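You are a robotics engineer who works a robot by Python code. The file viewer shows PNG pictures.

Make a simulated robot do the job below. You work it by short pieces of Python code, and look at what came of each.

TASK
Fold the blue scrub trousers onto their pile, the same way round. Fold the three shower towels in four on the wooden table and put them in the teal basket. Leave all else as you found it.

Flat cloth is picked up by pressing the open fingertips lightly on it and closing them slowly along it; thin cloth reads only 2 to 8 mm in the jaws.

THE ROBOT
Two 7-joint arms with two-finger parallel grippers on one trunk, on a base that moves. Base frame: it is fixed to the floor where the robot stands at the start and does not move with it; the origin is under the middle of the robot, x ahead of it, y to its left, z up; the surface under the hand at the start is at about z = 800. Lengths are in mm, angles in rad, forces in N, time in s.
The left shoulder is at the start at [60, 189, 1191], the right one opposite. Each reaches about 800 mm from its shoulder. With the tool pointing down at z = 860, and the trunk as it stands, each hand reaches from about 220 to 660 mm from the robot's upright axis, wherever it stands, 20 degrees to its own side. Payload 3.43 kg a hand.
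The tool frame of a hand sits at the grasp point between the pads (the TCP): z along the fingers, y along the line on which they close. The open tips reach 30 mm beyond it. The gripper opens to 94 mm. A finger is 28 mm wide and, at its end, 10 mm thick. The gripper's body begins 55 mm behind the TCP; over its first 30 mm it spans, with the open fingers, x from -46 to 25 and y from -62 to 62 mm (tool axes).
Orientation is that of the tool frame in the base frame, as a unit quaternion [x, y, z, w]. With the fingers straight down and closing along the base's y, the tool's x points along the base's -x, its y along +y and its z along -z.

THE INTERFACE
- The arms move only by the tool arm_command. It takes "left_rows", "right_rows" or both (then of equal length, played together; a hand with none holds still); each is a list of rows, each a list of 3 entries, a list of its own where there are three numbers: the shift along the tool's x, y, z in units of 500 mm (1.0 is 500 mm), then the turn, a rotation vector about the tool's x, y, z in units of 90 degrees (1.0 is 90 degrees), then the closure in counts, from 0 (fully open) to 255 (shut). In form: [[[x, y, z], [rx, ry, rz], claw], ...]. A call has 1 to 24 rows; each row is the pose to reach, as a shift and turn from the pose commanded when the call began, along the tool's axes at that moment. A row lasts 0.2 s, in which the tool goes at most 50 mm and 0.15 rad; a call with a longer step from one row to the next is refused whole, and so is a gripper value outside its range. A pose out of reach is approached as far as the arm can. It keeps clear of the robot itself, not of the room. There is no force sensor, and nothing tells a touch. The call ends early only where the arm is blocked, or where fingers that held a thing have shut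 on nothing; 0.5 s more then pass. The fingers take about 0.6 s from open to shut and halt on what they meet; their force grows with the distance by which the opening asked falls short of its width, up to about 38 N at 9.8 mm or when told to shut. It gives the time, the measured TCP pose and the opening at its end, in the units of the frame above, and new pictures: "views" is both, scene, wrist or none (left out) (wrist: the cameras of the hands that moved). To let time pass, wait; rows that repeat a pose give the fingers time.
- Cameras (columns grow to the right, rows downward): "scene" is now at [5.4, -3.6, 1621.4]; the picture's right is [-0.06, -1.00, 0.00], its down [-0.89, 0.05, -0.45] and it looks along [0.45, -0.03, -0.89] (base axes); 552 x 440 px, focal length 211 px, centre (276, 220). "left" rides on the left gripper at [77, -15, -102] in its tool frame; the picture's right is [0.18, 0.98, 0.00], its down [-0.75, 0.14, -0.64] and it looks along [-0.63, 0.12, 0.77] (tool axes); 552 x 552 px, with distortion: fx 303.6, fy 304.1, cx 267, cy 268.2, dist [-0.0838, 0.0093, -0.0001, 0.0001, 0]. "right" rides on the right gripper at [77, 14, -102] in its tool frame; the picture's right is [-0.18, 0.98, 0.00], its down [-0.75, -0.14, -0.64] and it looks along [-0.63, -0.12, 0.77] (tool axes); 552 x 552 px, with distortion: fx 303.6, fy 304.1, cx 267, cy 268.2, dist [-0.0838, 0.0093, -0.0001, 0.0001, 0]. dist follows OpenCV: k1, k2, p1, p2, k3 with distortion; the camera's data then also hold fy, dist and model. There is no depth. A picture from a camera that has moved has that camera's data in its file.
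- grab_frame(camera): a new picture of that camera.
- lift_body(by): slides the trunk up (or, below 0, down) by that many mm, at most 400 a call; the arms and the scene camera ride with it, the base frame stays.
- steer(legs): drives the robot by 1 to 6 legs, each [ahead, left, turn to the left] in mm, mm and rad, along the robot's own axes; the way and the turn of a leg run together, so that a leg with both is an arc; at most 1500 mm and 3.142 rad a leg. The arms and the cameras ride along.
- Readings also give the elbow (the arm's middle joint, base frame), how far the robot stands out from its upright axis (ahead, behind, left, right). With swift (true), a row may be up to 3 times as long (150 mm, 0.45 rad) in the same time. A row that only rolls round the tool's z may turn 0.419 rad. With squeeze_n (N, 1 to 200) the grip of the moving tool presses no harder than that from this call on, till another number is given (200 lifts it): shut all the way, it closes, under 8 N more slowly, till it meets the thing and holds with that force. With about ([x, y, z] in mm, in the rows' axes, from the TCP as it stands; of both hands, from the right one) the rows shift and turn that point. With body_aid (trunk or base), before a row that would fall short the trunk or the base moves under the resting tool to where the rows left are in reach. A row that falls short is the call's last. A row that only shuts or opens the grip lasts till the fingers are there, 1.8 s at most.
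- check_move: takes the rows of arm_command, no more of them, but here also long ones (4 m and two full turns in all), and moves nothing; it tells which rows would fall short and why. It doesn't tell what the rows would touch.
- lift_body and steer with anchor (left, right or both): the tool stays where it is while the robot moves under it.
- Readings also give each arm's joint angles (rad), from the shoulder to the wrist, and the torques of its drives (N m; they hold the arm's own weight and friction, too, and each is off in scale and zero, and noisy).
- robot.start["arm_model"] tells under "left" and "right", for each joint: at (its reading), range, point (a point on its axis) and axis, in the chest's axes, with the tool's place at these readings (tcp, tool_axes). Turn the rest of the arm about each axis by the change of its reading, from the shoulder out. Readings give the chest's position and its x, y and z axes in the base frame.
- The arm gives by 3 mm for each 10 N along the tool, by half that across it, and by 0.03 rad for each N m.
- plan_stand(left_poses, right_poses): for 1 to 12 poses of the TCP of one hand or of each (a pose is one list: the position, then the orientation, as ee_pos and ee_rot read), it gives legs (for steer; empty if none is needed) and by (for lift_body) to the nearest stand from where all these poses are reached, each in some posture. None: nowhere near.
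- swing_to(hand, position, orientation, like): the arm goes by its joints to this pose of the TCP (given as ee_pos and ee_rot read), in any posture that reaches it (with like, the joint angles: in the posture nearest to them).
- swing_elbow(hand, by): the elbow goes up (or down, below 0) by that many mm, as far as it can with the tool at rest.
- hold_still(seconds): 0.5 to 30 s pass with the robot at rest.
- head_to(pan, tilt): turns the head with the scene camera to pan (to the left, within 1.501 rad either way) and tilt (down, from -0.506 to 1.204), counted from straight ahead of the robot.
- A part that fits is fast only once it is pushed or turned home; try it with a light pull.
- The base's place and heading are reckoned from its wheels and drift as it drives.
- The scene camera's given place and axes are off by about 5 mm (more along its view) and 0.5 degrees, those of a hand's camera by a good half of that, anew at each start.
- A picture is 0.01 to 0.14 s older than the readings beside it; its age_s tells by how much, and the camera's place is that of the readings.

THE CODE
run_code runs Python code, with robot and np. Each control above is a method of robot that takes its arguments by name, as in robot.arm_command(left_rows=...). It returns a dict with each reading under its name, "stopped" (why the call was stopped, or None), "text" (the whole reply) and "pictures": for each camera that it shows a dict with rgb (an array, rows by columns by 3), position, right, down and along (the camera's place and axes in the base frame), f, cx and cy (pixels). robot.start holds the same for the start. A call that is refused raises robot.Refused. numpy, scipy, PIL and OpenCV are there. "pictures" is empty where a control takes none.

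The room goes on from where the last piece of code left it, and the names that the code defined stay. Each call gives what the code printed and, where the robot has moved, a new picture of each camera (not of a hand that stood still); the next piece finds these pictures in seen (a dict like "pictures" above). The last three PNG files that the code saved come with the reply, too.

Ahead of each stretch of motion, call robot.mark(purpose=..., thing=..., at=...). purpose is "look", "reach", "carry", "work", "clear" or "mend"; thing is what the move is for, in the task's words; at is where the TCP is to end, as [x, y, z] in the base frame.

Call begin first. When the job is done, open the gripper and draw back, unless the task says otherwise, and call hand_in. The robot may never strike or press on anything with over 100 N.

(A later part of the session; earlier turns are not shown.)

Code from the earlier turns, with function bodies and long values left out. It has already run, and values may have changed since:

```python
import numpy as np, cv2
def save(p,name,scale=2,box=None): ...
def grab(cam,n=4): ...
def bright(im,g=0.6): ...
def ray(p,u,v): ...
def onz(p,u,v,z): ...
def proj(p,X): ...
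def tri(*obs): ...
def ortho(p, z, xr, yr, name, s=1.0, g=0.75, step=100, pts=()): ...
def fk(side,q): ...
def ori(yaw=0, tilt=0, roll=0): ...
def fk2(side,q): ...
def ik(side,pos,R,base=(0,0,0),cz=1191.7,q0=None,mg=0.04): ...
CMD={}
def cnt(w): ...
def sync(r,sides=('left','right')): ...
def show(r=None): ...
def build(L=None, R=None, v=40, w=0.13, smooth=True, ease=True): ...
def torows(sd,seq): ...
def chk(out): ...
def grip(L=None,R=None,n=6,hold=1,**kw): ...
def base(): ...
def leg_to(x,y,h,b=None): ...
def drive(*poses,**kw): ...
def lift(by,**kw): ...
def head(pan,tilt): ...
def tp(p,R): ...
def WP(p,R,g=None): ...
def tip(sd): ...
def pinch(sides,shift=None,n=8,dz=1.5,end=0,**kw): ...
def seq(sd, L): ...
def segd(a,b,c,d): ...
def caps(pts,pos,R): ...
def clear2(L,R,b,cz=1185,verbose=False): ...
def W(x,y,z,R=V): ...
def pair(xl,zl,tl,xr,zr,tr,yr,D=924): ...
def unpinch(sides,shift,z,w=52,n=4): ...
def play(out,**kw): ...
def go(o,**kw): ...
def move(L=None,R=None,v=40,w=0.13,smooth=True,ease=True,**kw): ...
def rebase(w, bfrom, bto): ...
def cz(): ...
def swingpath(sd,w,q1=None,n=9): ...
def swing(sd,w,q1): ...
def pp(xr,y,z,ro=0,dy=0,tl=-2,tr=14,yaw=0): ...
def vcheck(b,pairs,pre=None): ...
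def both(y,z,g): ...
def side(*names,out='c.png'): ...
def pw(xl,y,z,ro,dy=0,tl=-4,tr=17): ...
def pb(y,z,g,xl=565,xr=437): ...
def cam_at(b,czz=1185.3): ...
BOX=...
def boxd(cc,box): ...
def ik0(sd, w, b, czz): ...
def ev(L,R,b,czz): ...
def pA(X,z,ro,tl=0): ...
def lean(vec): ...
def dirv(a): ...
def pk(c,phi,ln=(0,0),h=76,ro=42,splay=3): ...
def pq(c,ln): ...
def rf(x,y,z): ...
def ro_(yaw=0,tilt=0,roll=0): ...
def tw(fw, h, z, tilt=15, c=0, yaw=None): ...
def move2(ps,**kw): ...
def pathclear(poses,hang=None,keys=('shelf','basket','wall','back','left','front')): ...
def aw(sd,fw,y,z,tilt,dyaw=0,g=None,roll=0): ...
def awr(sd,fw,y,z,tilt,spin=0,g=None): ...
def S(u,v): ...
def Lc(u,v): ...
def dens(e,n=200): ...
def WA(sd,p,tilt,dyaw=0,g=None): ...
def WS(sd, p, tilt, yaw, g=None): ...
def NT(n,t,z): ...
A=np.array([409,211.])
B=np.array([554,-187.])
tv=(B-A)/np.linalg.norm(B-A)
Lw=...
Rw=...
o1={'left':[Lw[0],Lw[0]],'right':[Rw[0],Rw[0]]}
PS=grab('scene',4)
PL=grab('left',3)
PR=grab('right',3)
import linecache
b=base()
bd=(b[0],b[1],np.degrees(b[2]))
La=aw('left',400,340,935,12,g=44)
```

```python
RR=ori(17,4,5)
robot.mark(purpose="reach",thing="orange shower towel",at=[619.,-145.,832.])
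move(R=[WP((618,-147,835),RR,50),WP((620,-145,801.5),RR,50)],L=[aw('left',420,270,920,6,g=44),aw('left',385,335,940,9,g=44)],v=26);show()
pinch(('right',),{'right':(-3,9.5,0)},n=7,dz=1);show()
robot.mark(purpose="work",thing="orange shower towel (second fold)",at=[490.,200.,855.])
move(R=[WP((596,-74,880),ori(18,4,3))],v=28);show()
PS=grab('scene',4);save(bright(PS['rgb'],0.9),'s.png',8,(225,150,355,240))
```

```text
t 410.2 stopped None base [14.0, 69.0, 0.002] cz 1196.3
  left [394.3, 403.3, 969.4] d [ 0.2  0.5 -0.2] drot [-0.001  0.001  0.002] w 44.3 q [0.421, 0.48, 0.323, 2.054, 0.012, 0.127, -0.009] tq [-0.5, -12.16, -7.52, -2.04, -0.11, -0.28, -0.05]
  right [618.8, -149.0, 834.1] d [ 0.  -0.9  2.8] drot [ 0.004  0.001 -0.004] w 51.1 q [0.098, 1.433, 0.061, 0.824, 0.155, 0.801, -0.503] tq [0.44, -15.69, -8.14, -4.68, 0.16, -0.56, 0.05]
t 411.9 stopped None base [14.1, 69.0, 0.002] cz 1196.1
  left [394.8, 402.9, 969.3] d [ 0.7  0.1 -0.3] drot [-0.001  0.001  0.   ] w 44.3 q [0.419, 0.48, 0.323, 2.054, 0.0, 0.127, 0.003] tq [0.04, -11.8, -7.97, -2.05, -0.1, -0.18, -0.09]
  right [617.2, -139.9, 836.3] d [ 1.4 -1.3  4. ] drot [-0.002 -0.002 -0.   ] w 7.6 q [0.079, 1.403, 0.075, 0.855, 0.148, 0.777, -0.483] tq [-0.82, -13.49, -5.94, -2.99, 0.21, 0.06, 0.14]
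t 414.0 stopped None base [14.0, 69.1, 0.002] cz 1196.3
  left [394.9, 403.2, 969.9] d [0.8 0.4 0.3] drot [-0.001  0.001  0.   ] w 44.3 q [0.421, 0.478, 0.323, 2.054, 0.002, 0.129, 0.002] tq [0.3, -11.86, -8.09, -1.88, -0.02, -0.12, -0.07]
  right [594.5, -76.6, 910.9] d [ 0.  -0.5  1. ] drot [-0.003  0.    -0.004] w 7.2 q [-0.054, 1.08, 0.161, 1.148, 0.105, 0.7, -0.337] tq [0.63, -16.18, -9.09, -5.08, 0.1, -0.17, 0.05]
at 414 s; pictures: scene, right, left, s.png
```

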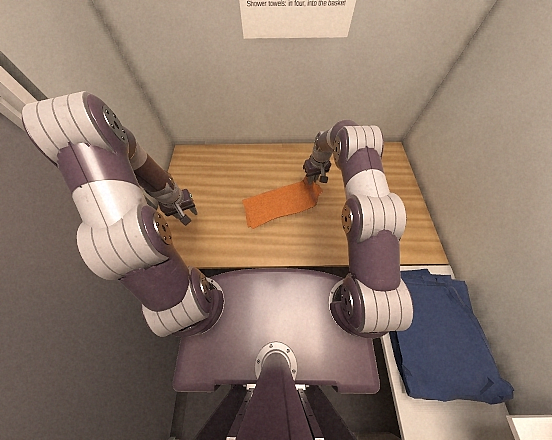

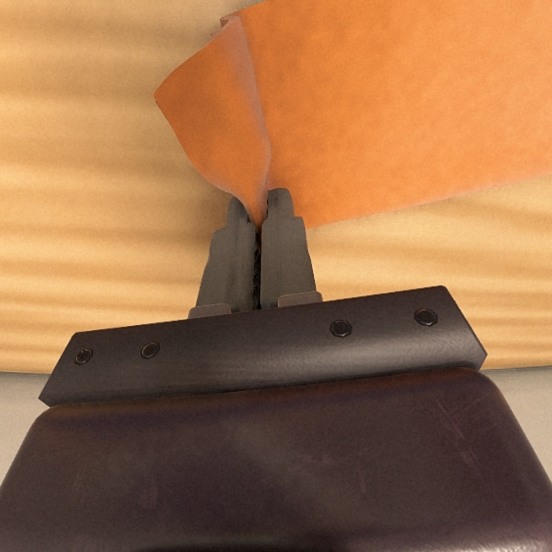

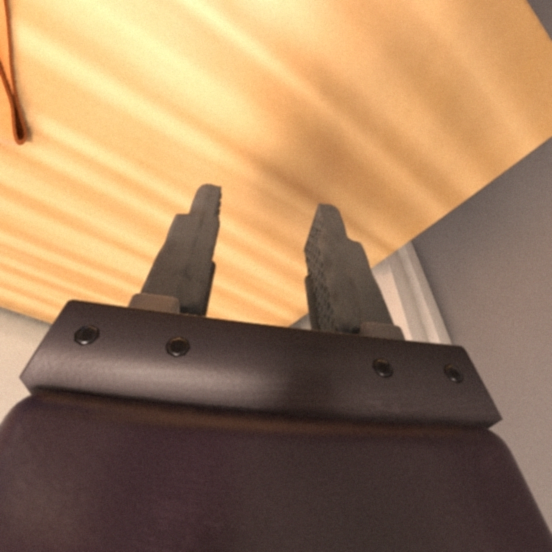

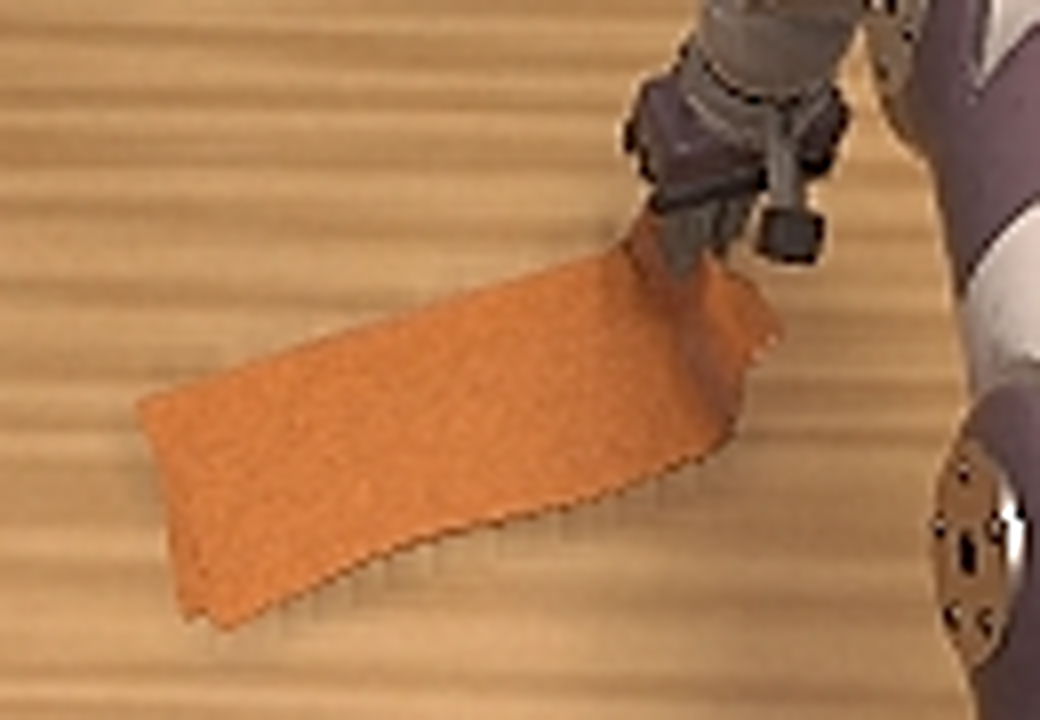

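```python
E0=np.array([627,-164.]);E1=np.array([475,222.]);uu=(E1-E0)/np.linalg.norm(E1-E0);print(np.linalg.norm(E1-E0))
def SP(s,z,off=0): return (*(E0+s*uu+off*np.array([uu[1],-uu[0]])),z)
move(R=[WP(SP(190,955),ori(19,3,4)),WP(SP(283,905),ori(20,3,8)),WP(SP(345,838),ori(21,4,10))],v=28);show()
PS=grab('scene',3);PR=grab('right',3)
ortho(PR,807,(360,660),(-20,300),'o.png',s=3,g=1.1,step=50,pts=[SP(365,0),SP(415,0)])
```

```text
414.8493702538308
t 417.1 stopped None base [14.0, 69.1, 0.002] cz 1198.7
  left [394.9, 403.5, 969.8] d [0.8 0.7 0.2] drot [-0.001  0.001  0.   ] w 44.3 q [0.421, 0.456, 0.379, 2.019, 0.002, 0.133, 0.002] tq [0.13, -11.31, -8.13, -2.22, -0.1, -0.18, -0.05]
  right [500.9, 151.8, 867.6] d [0.4 0.4 0.1] drot [-0.004  0.002 -0.005] w 7.2 q [-0.497, 1.138, 0.162, 1.246, 0.325, 0.529, -0.143] tq [0.4, -16.38, -8.42, -4.37, 0.23, -0.2, -0.02]
at 417 s; pictures: scene, right, o.png
```

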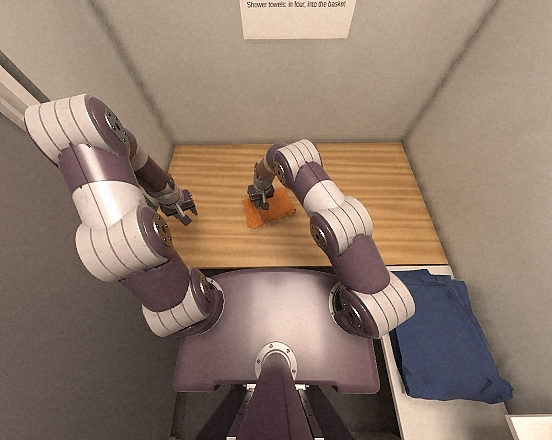

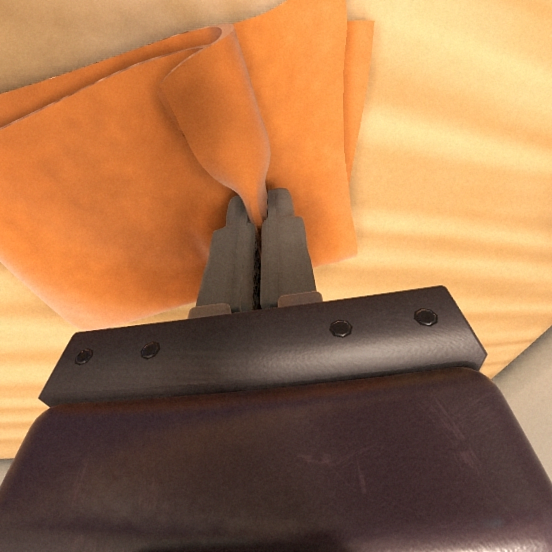

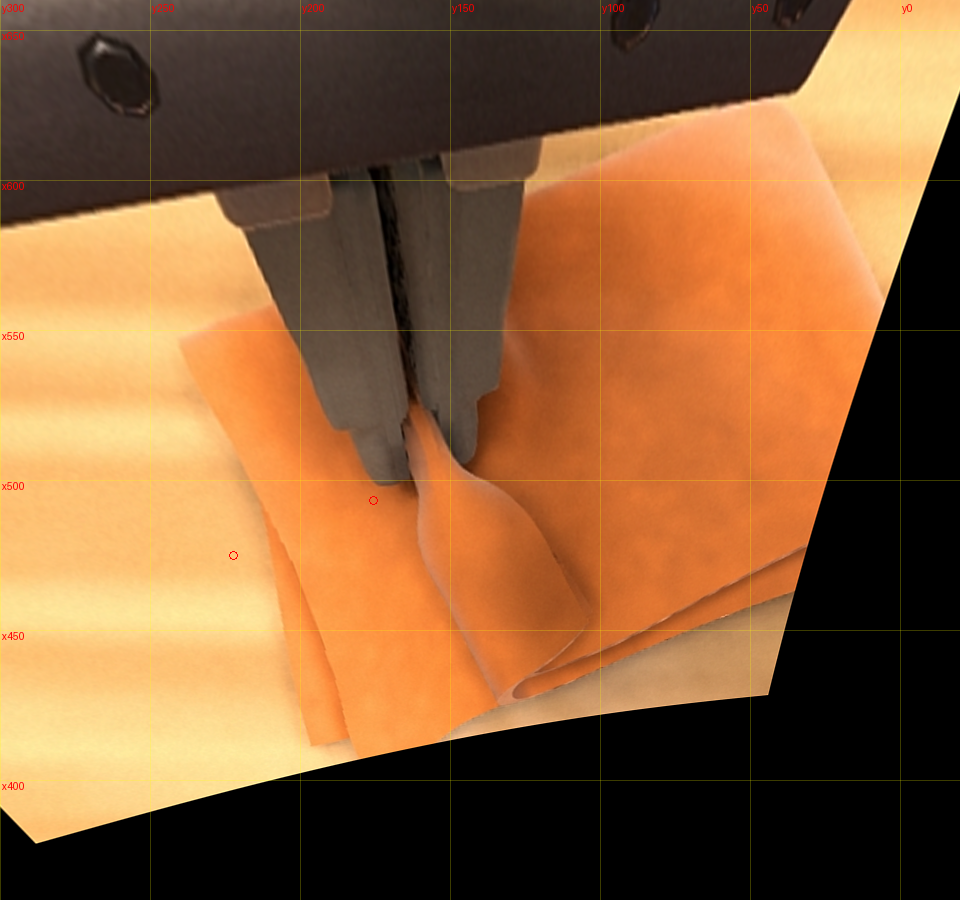

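```python
RR=ori(21,4,10);R2=ori(21,5,12)
o={'right':[WP(SP(352,829),RR,0),WP(SP(357,824),RR,0),WP(SP(359,824),RR,20),WP(SP(365,825),RR,34),WP(SP(379,825),RR,34),WP(SP(393,826),R2,34),WP(SP(395,850),R2,38),WP(SP(374,882),ori(21,5,9),44),WP(SP(331,898),ori(21,6,6),50),WP(SP(289,900),ori(21,8,5),56),WP(SP(249,900),ori(21,10,5),58),WP(SP(222,898),ori(21,12,5),58)]}
robot.mark(purpose="clear",thing="orange shower towel",at=[float(a) for a in o['right'][-1][0]])
go(o);show()
PS=grab('scene',4);PR=grab('right',3);PL=grab('left',3)
ortho(PR,813,(360,680),(-60,280),'o.png',s=3,g=1.1,step=50)
```

```text
t 420.4 stopped None base [14.0, 69.1, 0.002] cz 1198.7
  left [394.8, 403.3, 969.9] d [0.7 0.5 0.3] drot [-0.001  0.001  0.   ] w 44.3 q [0.421, 0.456, 0.379, 2.019, 0.002, 0.133, 0.002] tq [-0.03, -11.78, -7.95, -2.18, -0.17, -0.23, 0.0]
  right [540.8, 37.6, 927.9] d [ 0.  -0.3  0.7] drot [0.    0.002 0.001] w 58.9 q [-0.278, 0.869, 0.251, 1.463, 0.295, 0.374, -0.363] tq [0.14, -14.58, -8.65, -4.32, -0.01, -0.24, 0.11]
at 420 s; pictures: scene, right, o.png
```

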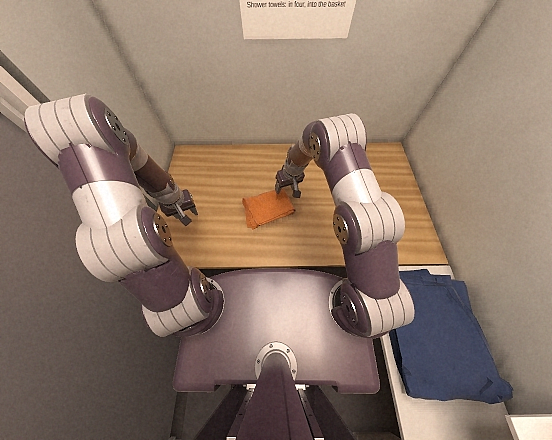

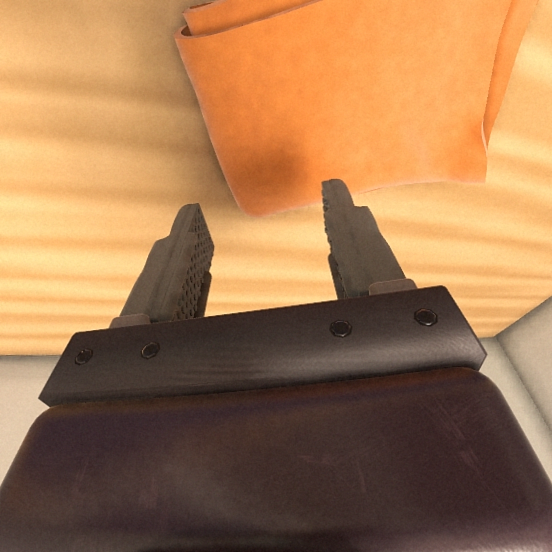

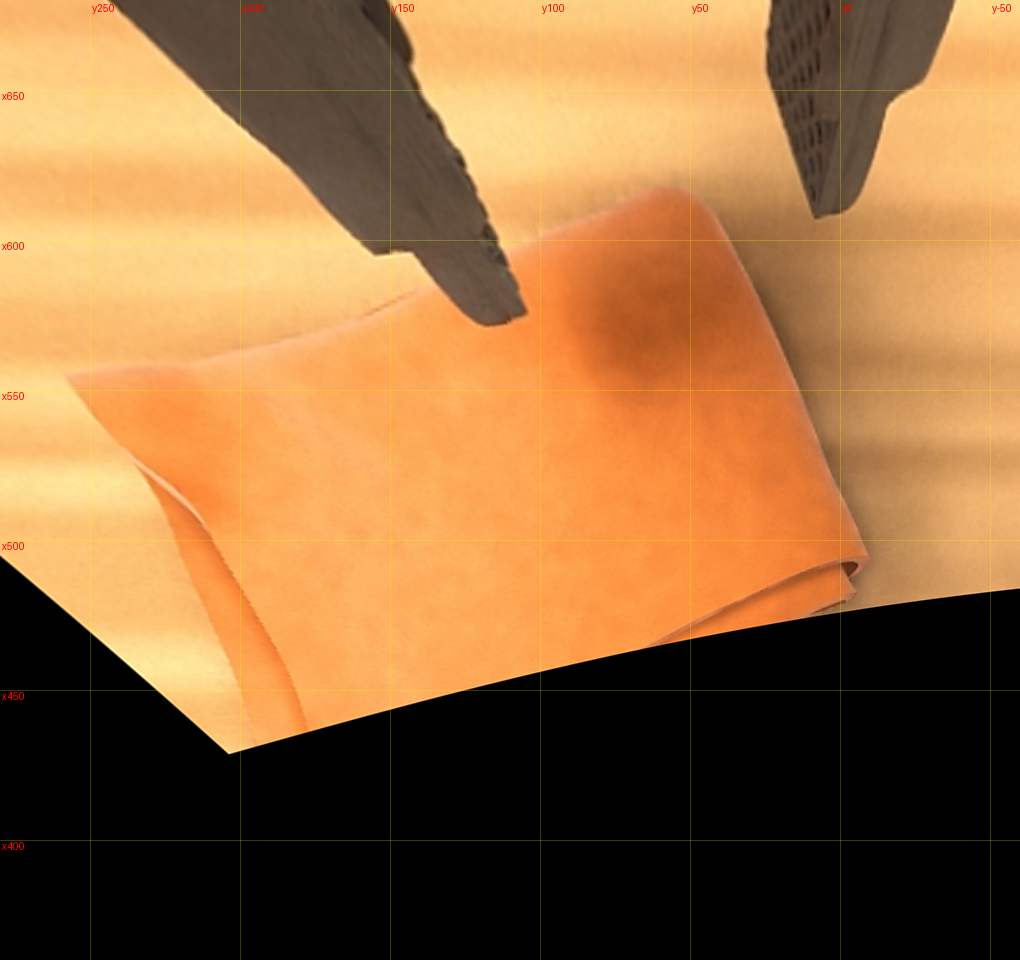

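```python
PS=grab('scene',8)
ortho(PS,812,(350,680),(-60,300),'t1.png',s=2.6,g=0.9,step=50)
save(bright(PL['rgb'],1.0),'t2.png',4,(0,0,120,215));side('t1.png','t2.png',out='o.png')
```

```text
at 420 s; pictures: o.png
```

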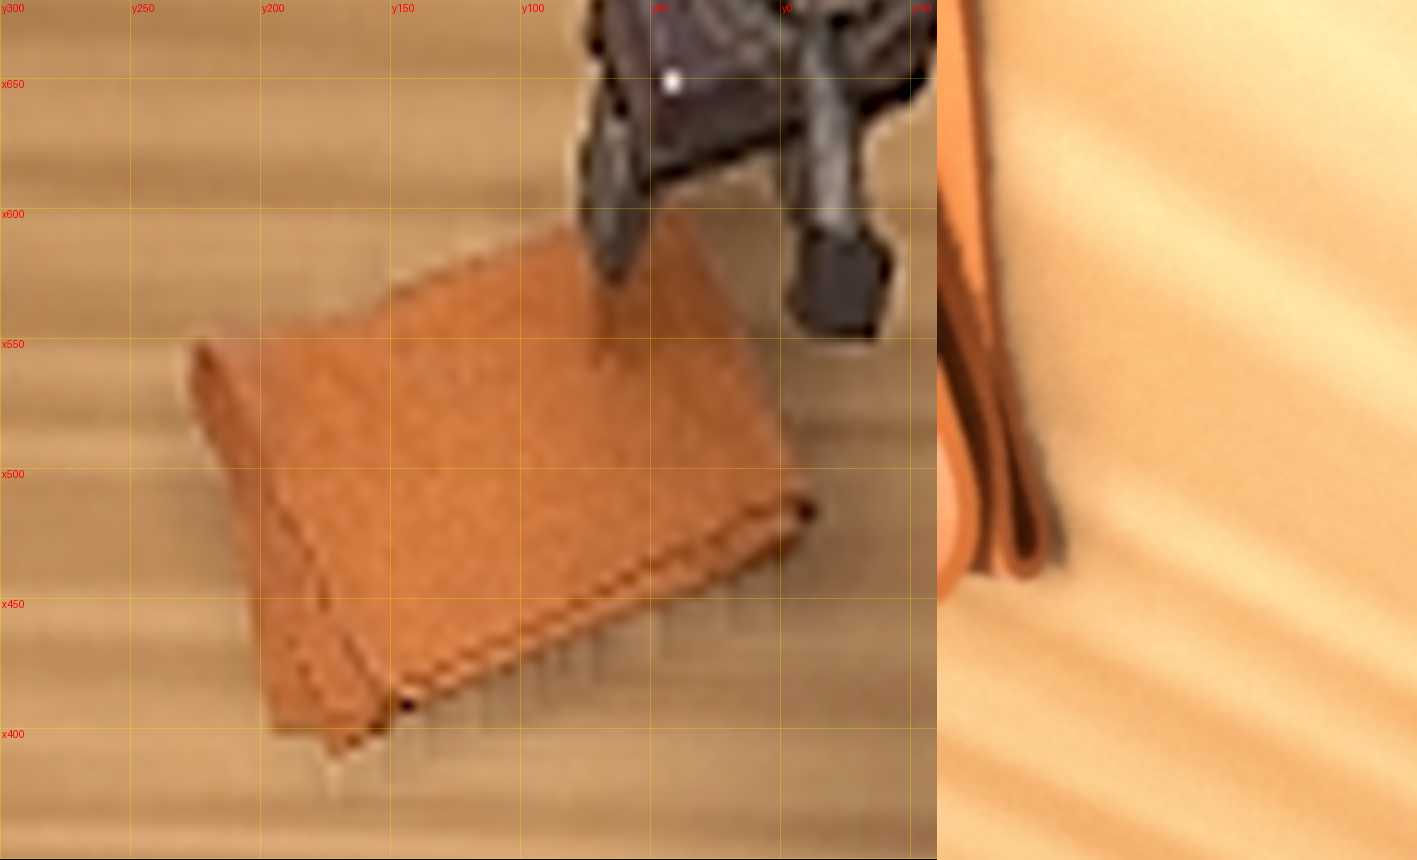

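```python
PR=grab('right',8);PS=grab('scene',12)
save(bright(PR['rgb'],1.5),'a.png',5,(400,0,552,200))
save(bright(PS['rgb'],1.1),'b.png',16,(235,185,300,235))
```

```text
at 420 s; pictures: a.png, b.png
```

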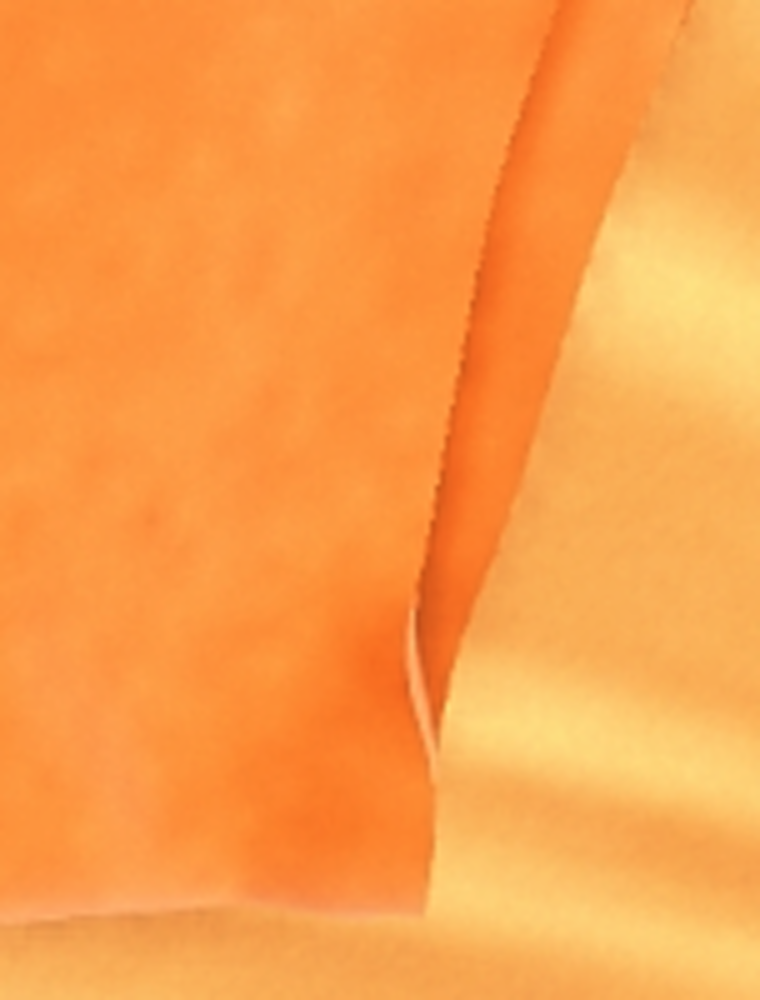

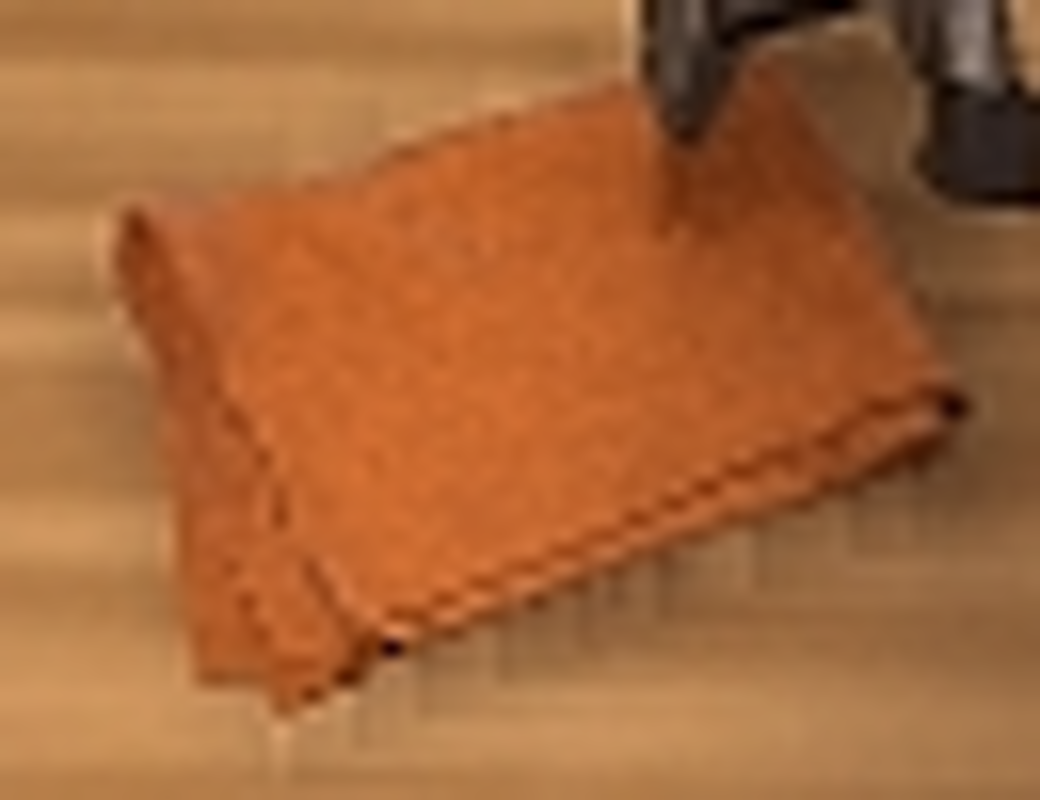

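```python
RR=ori(24,15,7)
Lw=[aw('left',350,325,940,12,g=44),aw('left',325,315,940,12,g=44)]
Rw=[WP((539,39,850),RR,58),WP((542,38,807),RR,58)]
for l,r_ in zip(Lw,Rw): print(ev(l,r_,bd,cz()))
print(chk(build(L=Lw,R=Rw,v=24,w=0.11)))
for bx in(-150,-190):
    bb=(bx,10,np.radians(-90))
    for X,Y,z,tl in[(-222,-410,1440,25),(-225,-492,1435,25),(-225,-500,1365,22),(-315,-502,1235,19),(-368,-501,1175,17)]:
        w=WP((X,Y,z),ori(-90,tl));q,e,pts=ik0('right',w,bb,1420);print(bx,X,Y,z,tl,round(e),q.round(2),round(boxd(caps(pts,w[0],w[1])[:6],BOX['basket'])))
```

```text
{'err': [0, 0], 'arms': 230, 'shelf': 233, 'wall': 428, 'q': [[-0.0, 0.0, 0.0], [0.6, 0.3, -0.7]]}
{'err': [0, 0], 'arms': 229, 'shelf': 233, 'wall': 428, 'q': [[0.0, -0.1, -0.0], [0.6, 0.3, -0.7]]}
every row is in reach
-150 -222 -410 1440 25 0 [-0.42 -0.12  0.19  1.93 -0.25  0.76  0.57] 268
-150 -225 -492 1435 25 0 [-0.32  0.12  0.18  1.66 -0.19  0.77  0.43] 268
-150 -225 -500 1365 22 0 [-0.3   0.21  0.25  1.69 -0.19  0.64  0.44] 244
-150 -315 -502 1235 19 0 [-0.06  0.36  0.41  1.75 -0.07  0.29  0.13] 116
-150 -368 -501 1175 17 0 [ 0.08  0.49  0.48  1.68  0.11  0.2  -0.18] 57
-190 -222 -410 1440 25 0 [-0.54 -0.07  0.19  1.86 -0.31  0.8   0.72] 268
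-190 -225 -492 1435 25 0 [-0.42  0.17  0.17  1.61 -0.24  0.81  0.55] 268
-190 -225 -500 1365 22 0 [-0.4   0.26  0.24  1.63 -0.24  0.67  0.56] 244
-190 -315 -502 1235 19 0 [-0.17  0.36  0.43  1.72 -0.18  0.31  0.33] 116
-190 -368 -501 1175 17 0 [-0.03  0.49  0.47  1.69 -0.04  0.2   0.07] 57
at 420 s; pictures: scene
```

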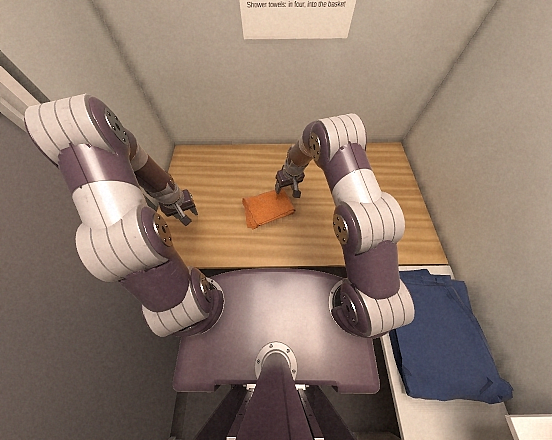

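```python
robot.mark(purpose="reach",thing="orange shower towel (folded)",at=[float(a) for a in Rw[-1][0]])
move(R=Rw,v=24,w=0.11);show()
pinch(('right',),{'right':(-3.3,7.3,0)},n=7,dz=1);show()
robot.mark(purpose="carry",thing="orange shower towel (folded)",at=[-360.,-490.,1200.])
move(R=[WP((505,95,900),ori(21,15,3)),WP((460,85,1010),ori(16,17,0))],v=30);show()
PS=grab('scene',2);save(bright(PS['rgb'],1.0),'b.png',8,(215,135,355,240))
```

```text
t 421.8 stopped None base [14.0, 69.0, 0.002] cz 1198.9
  left [394.1, 403.1, 970.0] d [0.  0.3 0.4] drot [-0.001  0.001  0.   ] w 44.3 q [0.421, 0.456, 0.379, 2.019, 0.002, 0.131, 0.0] tq [-0.01, -11.43, -7.71, -2.49, -0.15, -0.27, -0.01]
  right [536.4, 31.3, 839.1] d [-0.  -0.2  3.3] drot [ 0.006  0.001 -0.002] w 58.9 q [-0.239, 1.0, 0.461, 1.253, 0.745, 0.255, -0.899] tq [0.83, -12.53, -6.19, -3.35, -0.02, -0.27, 0.01]
t 423.7 stopped None base [14.1, 69.0, 0.002] cz 1198.8
  left [394.1, 403.0, 970.0] d [0.  0.2 0.4] drot [-0.001  0.001  0.   ] w 44.3 q [0.421, 0.456, 0.379, 2.019, 0.002, 0.133, 0.002] tq [-0.11, -11.83, -8.04, -2.17, -0.1, -0.18, -0.03]
  right [535.2, 37.0, 842.1] d [ 2.1 -1.8  5.3] drot [ 0.003 -0.003 -0.007] w 12.6 q [-0.255, 0.991, 0.457, 1.267, 0.742, 0.244, -0.88] tq [-1.05, -9.45, -4.3, -2.04, 0.08, 0.27, 0.06]
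t 425.8 stopped None base [14.0, 69.0, 0.002] cz 1198.7
  left [394.6, 403.4, 969.7] d [0.5 0.6 0.1] drot [-0.001  0.001  0.   ] w 44.3 q [0.421, 0.456, 0.379, 2.019, 0.002, 0.133, 0.002] tq [-0.13, -11.74, -7.92, -2.05, -0.14, -0.21, 0.0]
  right [452.4, 82.8, 1039.6] d [0.8 0.2 0.9] drot [0.    0.003 0.003] w 11.9 q [-0.52, 0.483, 0.155, 1.936, -0.244, 0.284, 0.463] tq [0.78, -10.93, -7.54, -5.14, 0.13, -0.36, 0.15]
at 427 s; pictures: scene, right, b.png
```

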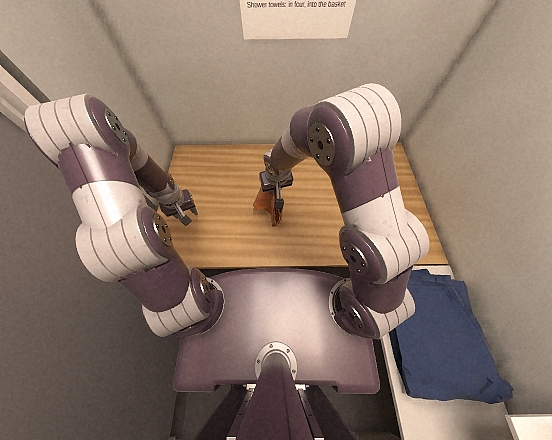

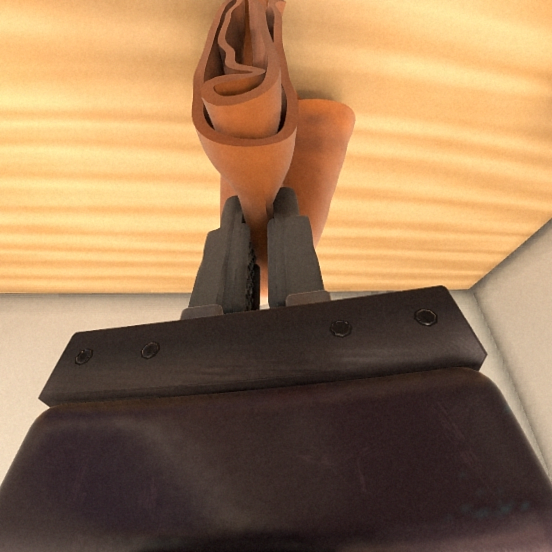

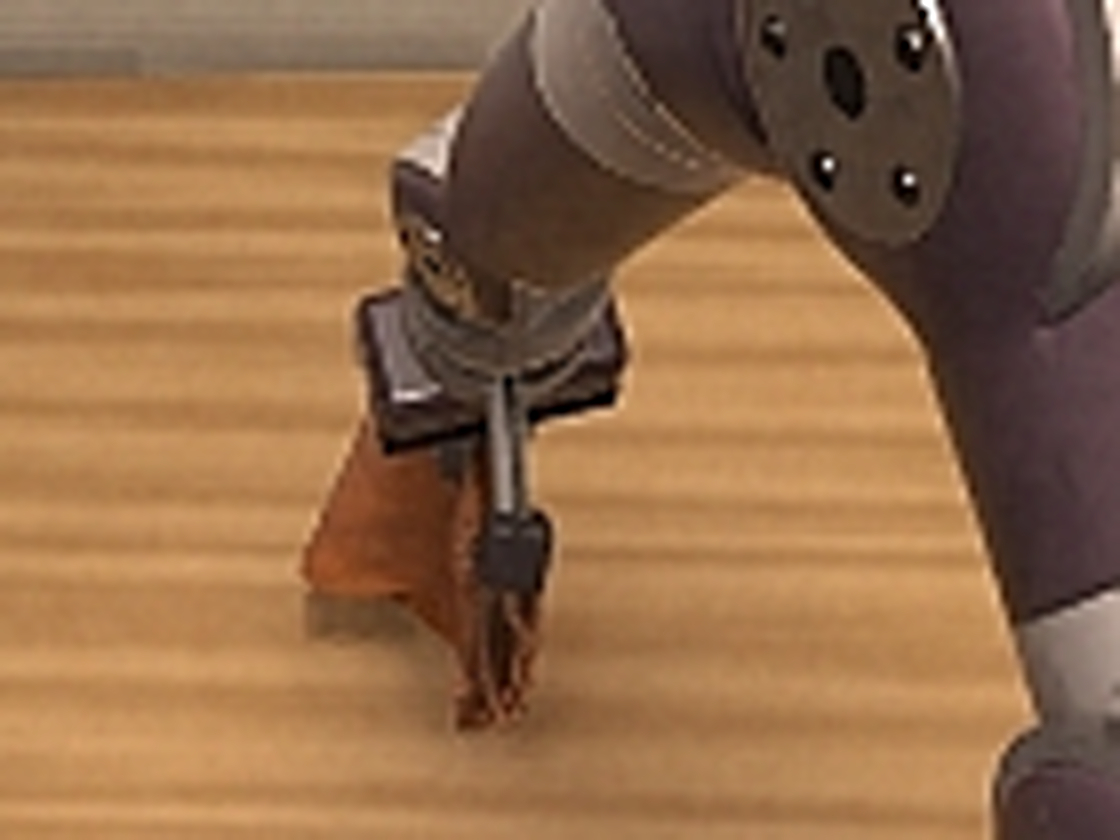

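```python
PR=grab('right',5);PL=grab('left',5);PS=grab('scene',5)
save(bright(PR['rgb'],0.85),'a.png',5,(170,0,370,220))
save(bright(PL['rgb'],0.9),'b.png',2)
```

```text
at 427 s; pictures: a.png, b.png
```

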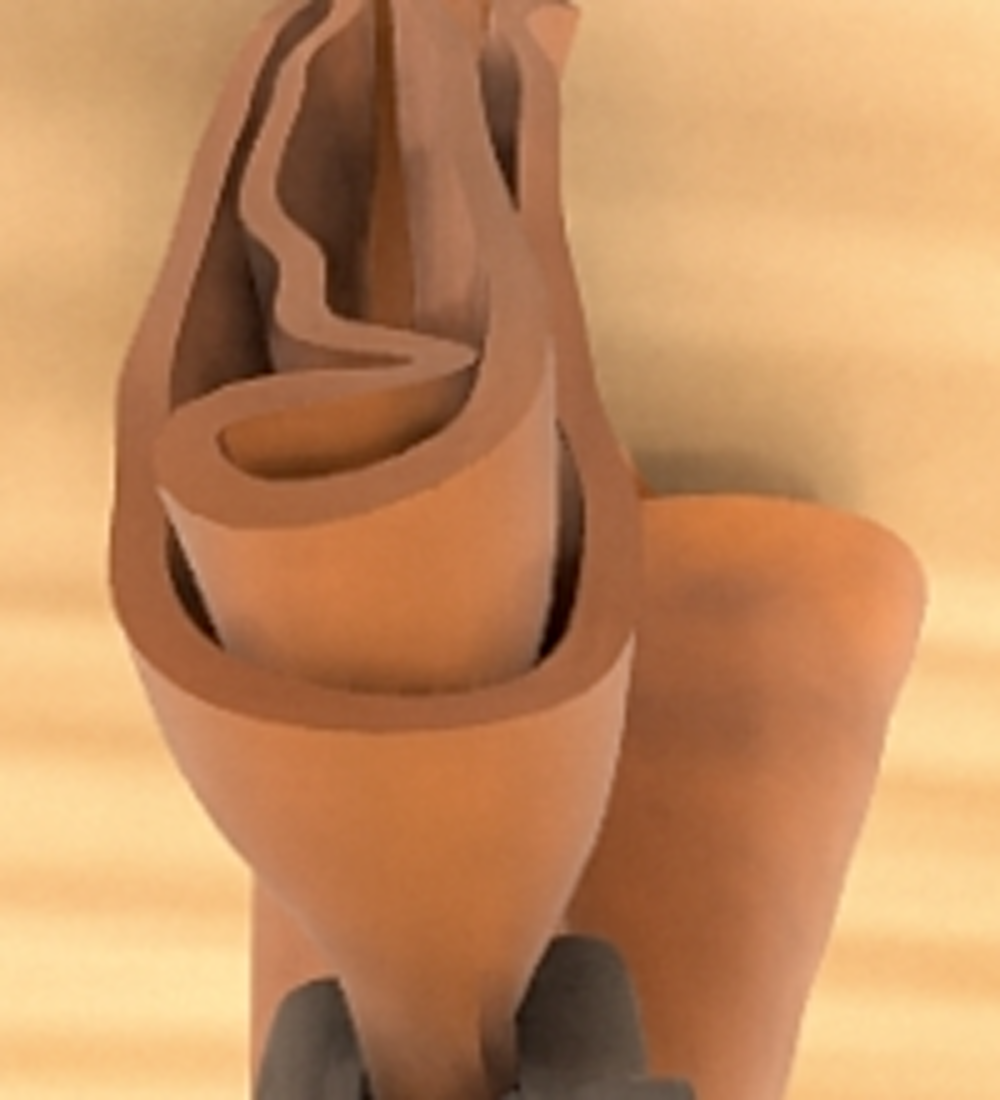

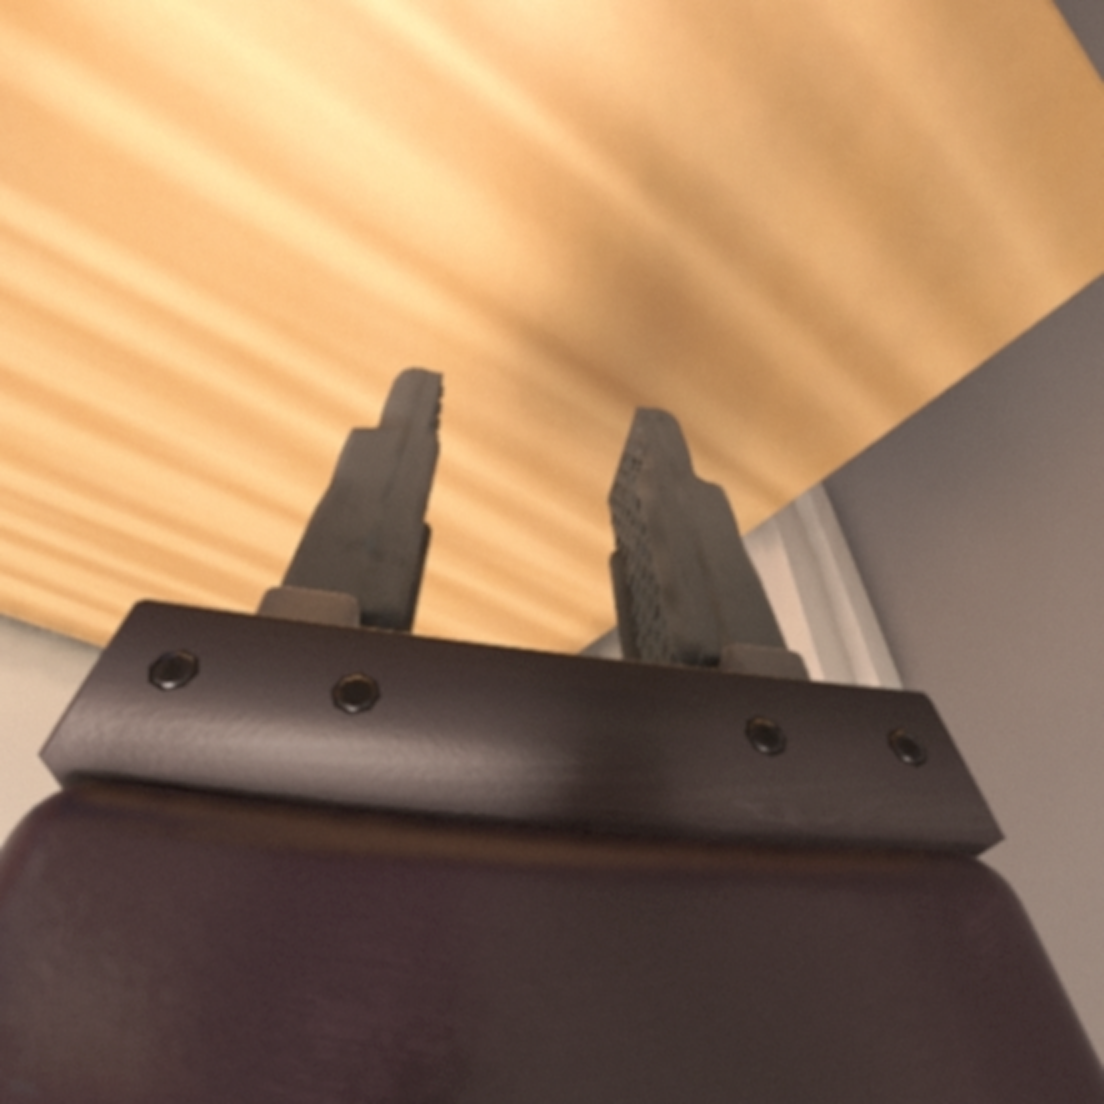

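```python
w1=WP(rf(415,-25,1110),ro_(14,20));w2=WP(rf(385,-55,1218),ro_(8,27))
print(ev(CMD['left'],w2,bd,cz()))
move(R=[w1,w2],v=34);lift(225);show()
for legs in ([(-120,150,-45),(-170,12,-90)],[(-150,130,-60),(-170,12,-90)],[(-170,120,-75),(-170,12,-90)],[(-170,12,-90)]):
    print(legs,pathclear([(a,c,np.radians(h)) for a,c,h in legs],hang={'right':(170,50)}))
```

```text
{'err': [0, 0], 'arms': 214, 'shelf': 233, 'wall': 410, 'q': [[-0.0, 0.2, 0.0], [-0.2, 0.7, 0.5]]}
t 432.6 stopped None base [14.0, 69.1, 0.002] cz 1418.4
  left [394.6, 403.1, 1189.5] d [0. 0. 0.] drot [0. 0. 0.] w 44.3 q [0.419, 0.454, 0.384, 2.016, 0.0, 0.133, 0.003] tq [-0.15, -12.22, -8.15, -2.02, -0.1, -0.11, -0.04]
  right [385.7, 12.8, 1465.0] d [0. 0. 0.] drot [0. 0. 0.] w 11.9 q [-0.494, -0.119, -0.024, 2.178, -0.262, 0.677, 0.524] tq [0.95, -4.73, -5.6, -6.76, -0.06, -0.52, 0.17]
[(-120, 150, -45), (-170, 12, -90)] {'shelf': 96, 'basket': 18, 'wall': 194, 'back': 474, 'left': 131, 'front': 462}
[(-150, 130, -60), (-170, 12, -90)] {'shelf': 96, 'basket': 18, 'wall': 194, 'back': 474, 'left': 131, 'front': 460}
[(-170, 120, -75), (-170, 12, -90)] {'shelf': 96, 'basket': 18, 'wall': 194, 'back': 474, 'left': 131, 'front': 453}
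[(-170, 12, -90)] {'shelf': 96, 'basket': 18, 'wall': 181, 'back': 474, 'left': 131, 'front': 423}
at 433 s; pictures: scene, right, left
```

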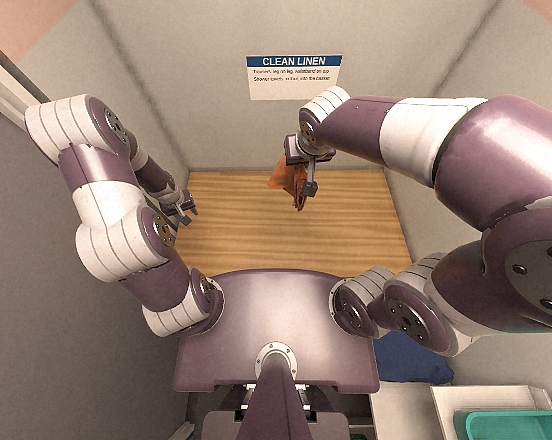

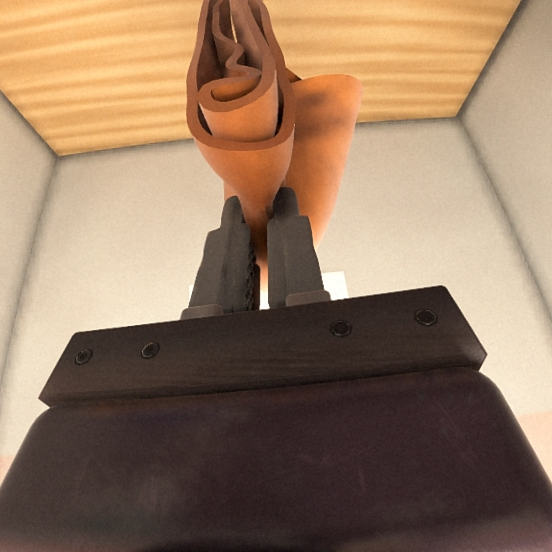

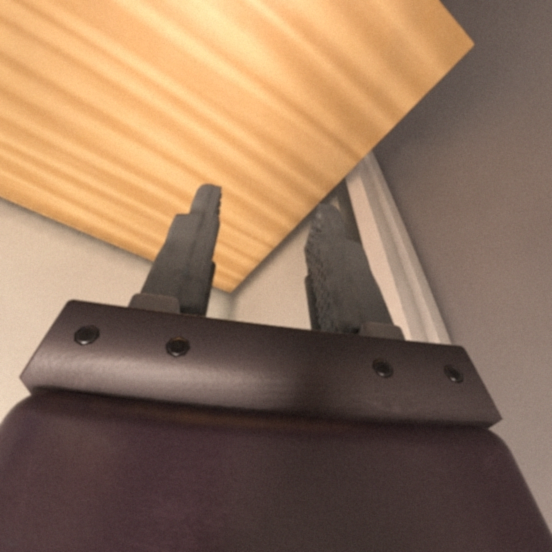

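```python
r=drive((-150,135,np.radians(-62)),(-170,14,np.radians(-90)));show()
PS=grab('scene',3);PR=grab('right',2)
ortho(PS,1195,(-580,-80),(-680,-300),'t1.png',1.8,step=50,g=0.9);ortho(PR,1195,(-580,-80),(-680,-300),'t2.png',1.8,step=50,g=0.9);side('t1.png','t2.png')
ortho(PS,1145,(-580,-80),(-680,-300),'t1.png',1.8,step=50,g=0.9);ortho(PR,1145,(-580,-80),(-680,-300),'t2.png',1.8,step=50,g=0.9);side('t1.png','t2.png',out='b.png')
```

```text
t 437.9 stopped None base [-165.2, 14.2, -1.54] cz 1418.4
  left [179.8, -356.1, 1189.8] d [0. 0. 0.] drot [0. 0. 0.] w 44.3 q [0.419, 0.452, 0.382, 2.016, 0.0, 0.134, 0.003] tq [0.26, -11.61, -7.98, -2.31, -0.18, -0.17, 0.02]
  right [-210.8, -360.0, 1465.6] d [0. 0. 0.] drot [0. 0. 0.] w 11.5 q [-0.494, -0.119, -0.026, 2.178, -0.26, 0.679, 0.52] tq [0.75, -4.29, -5.45, -6.77, -0.02, -0.57, 0.24]
at 441 s; pictures: scene, right, left, c.png, b.png
```

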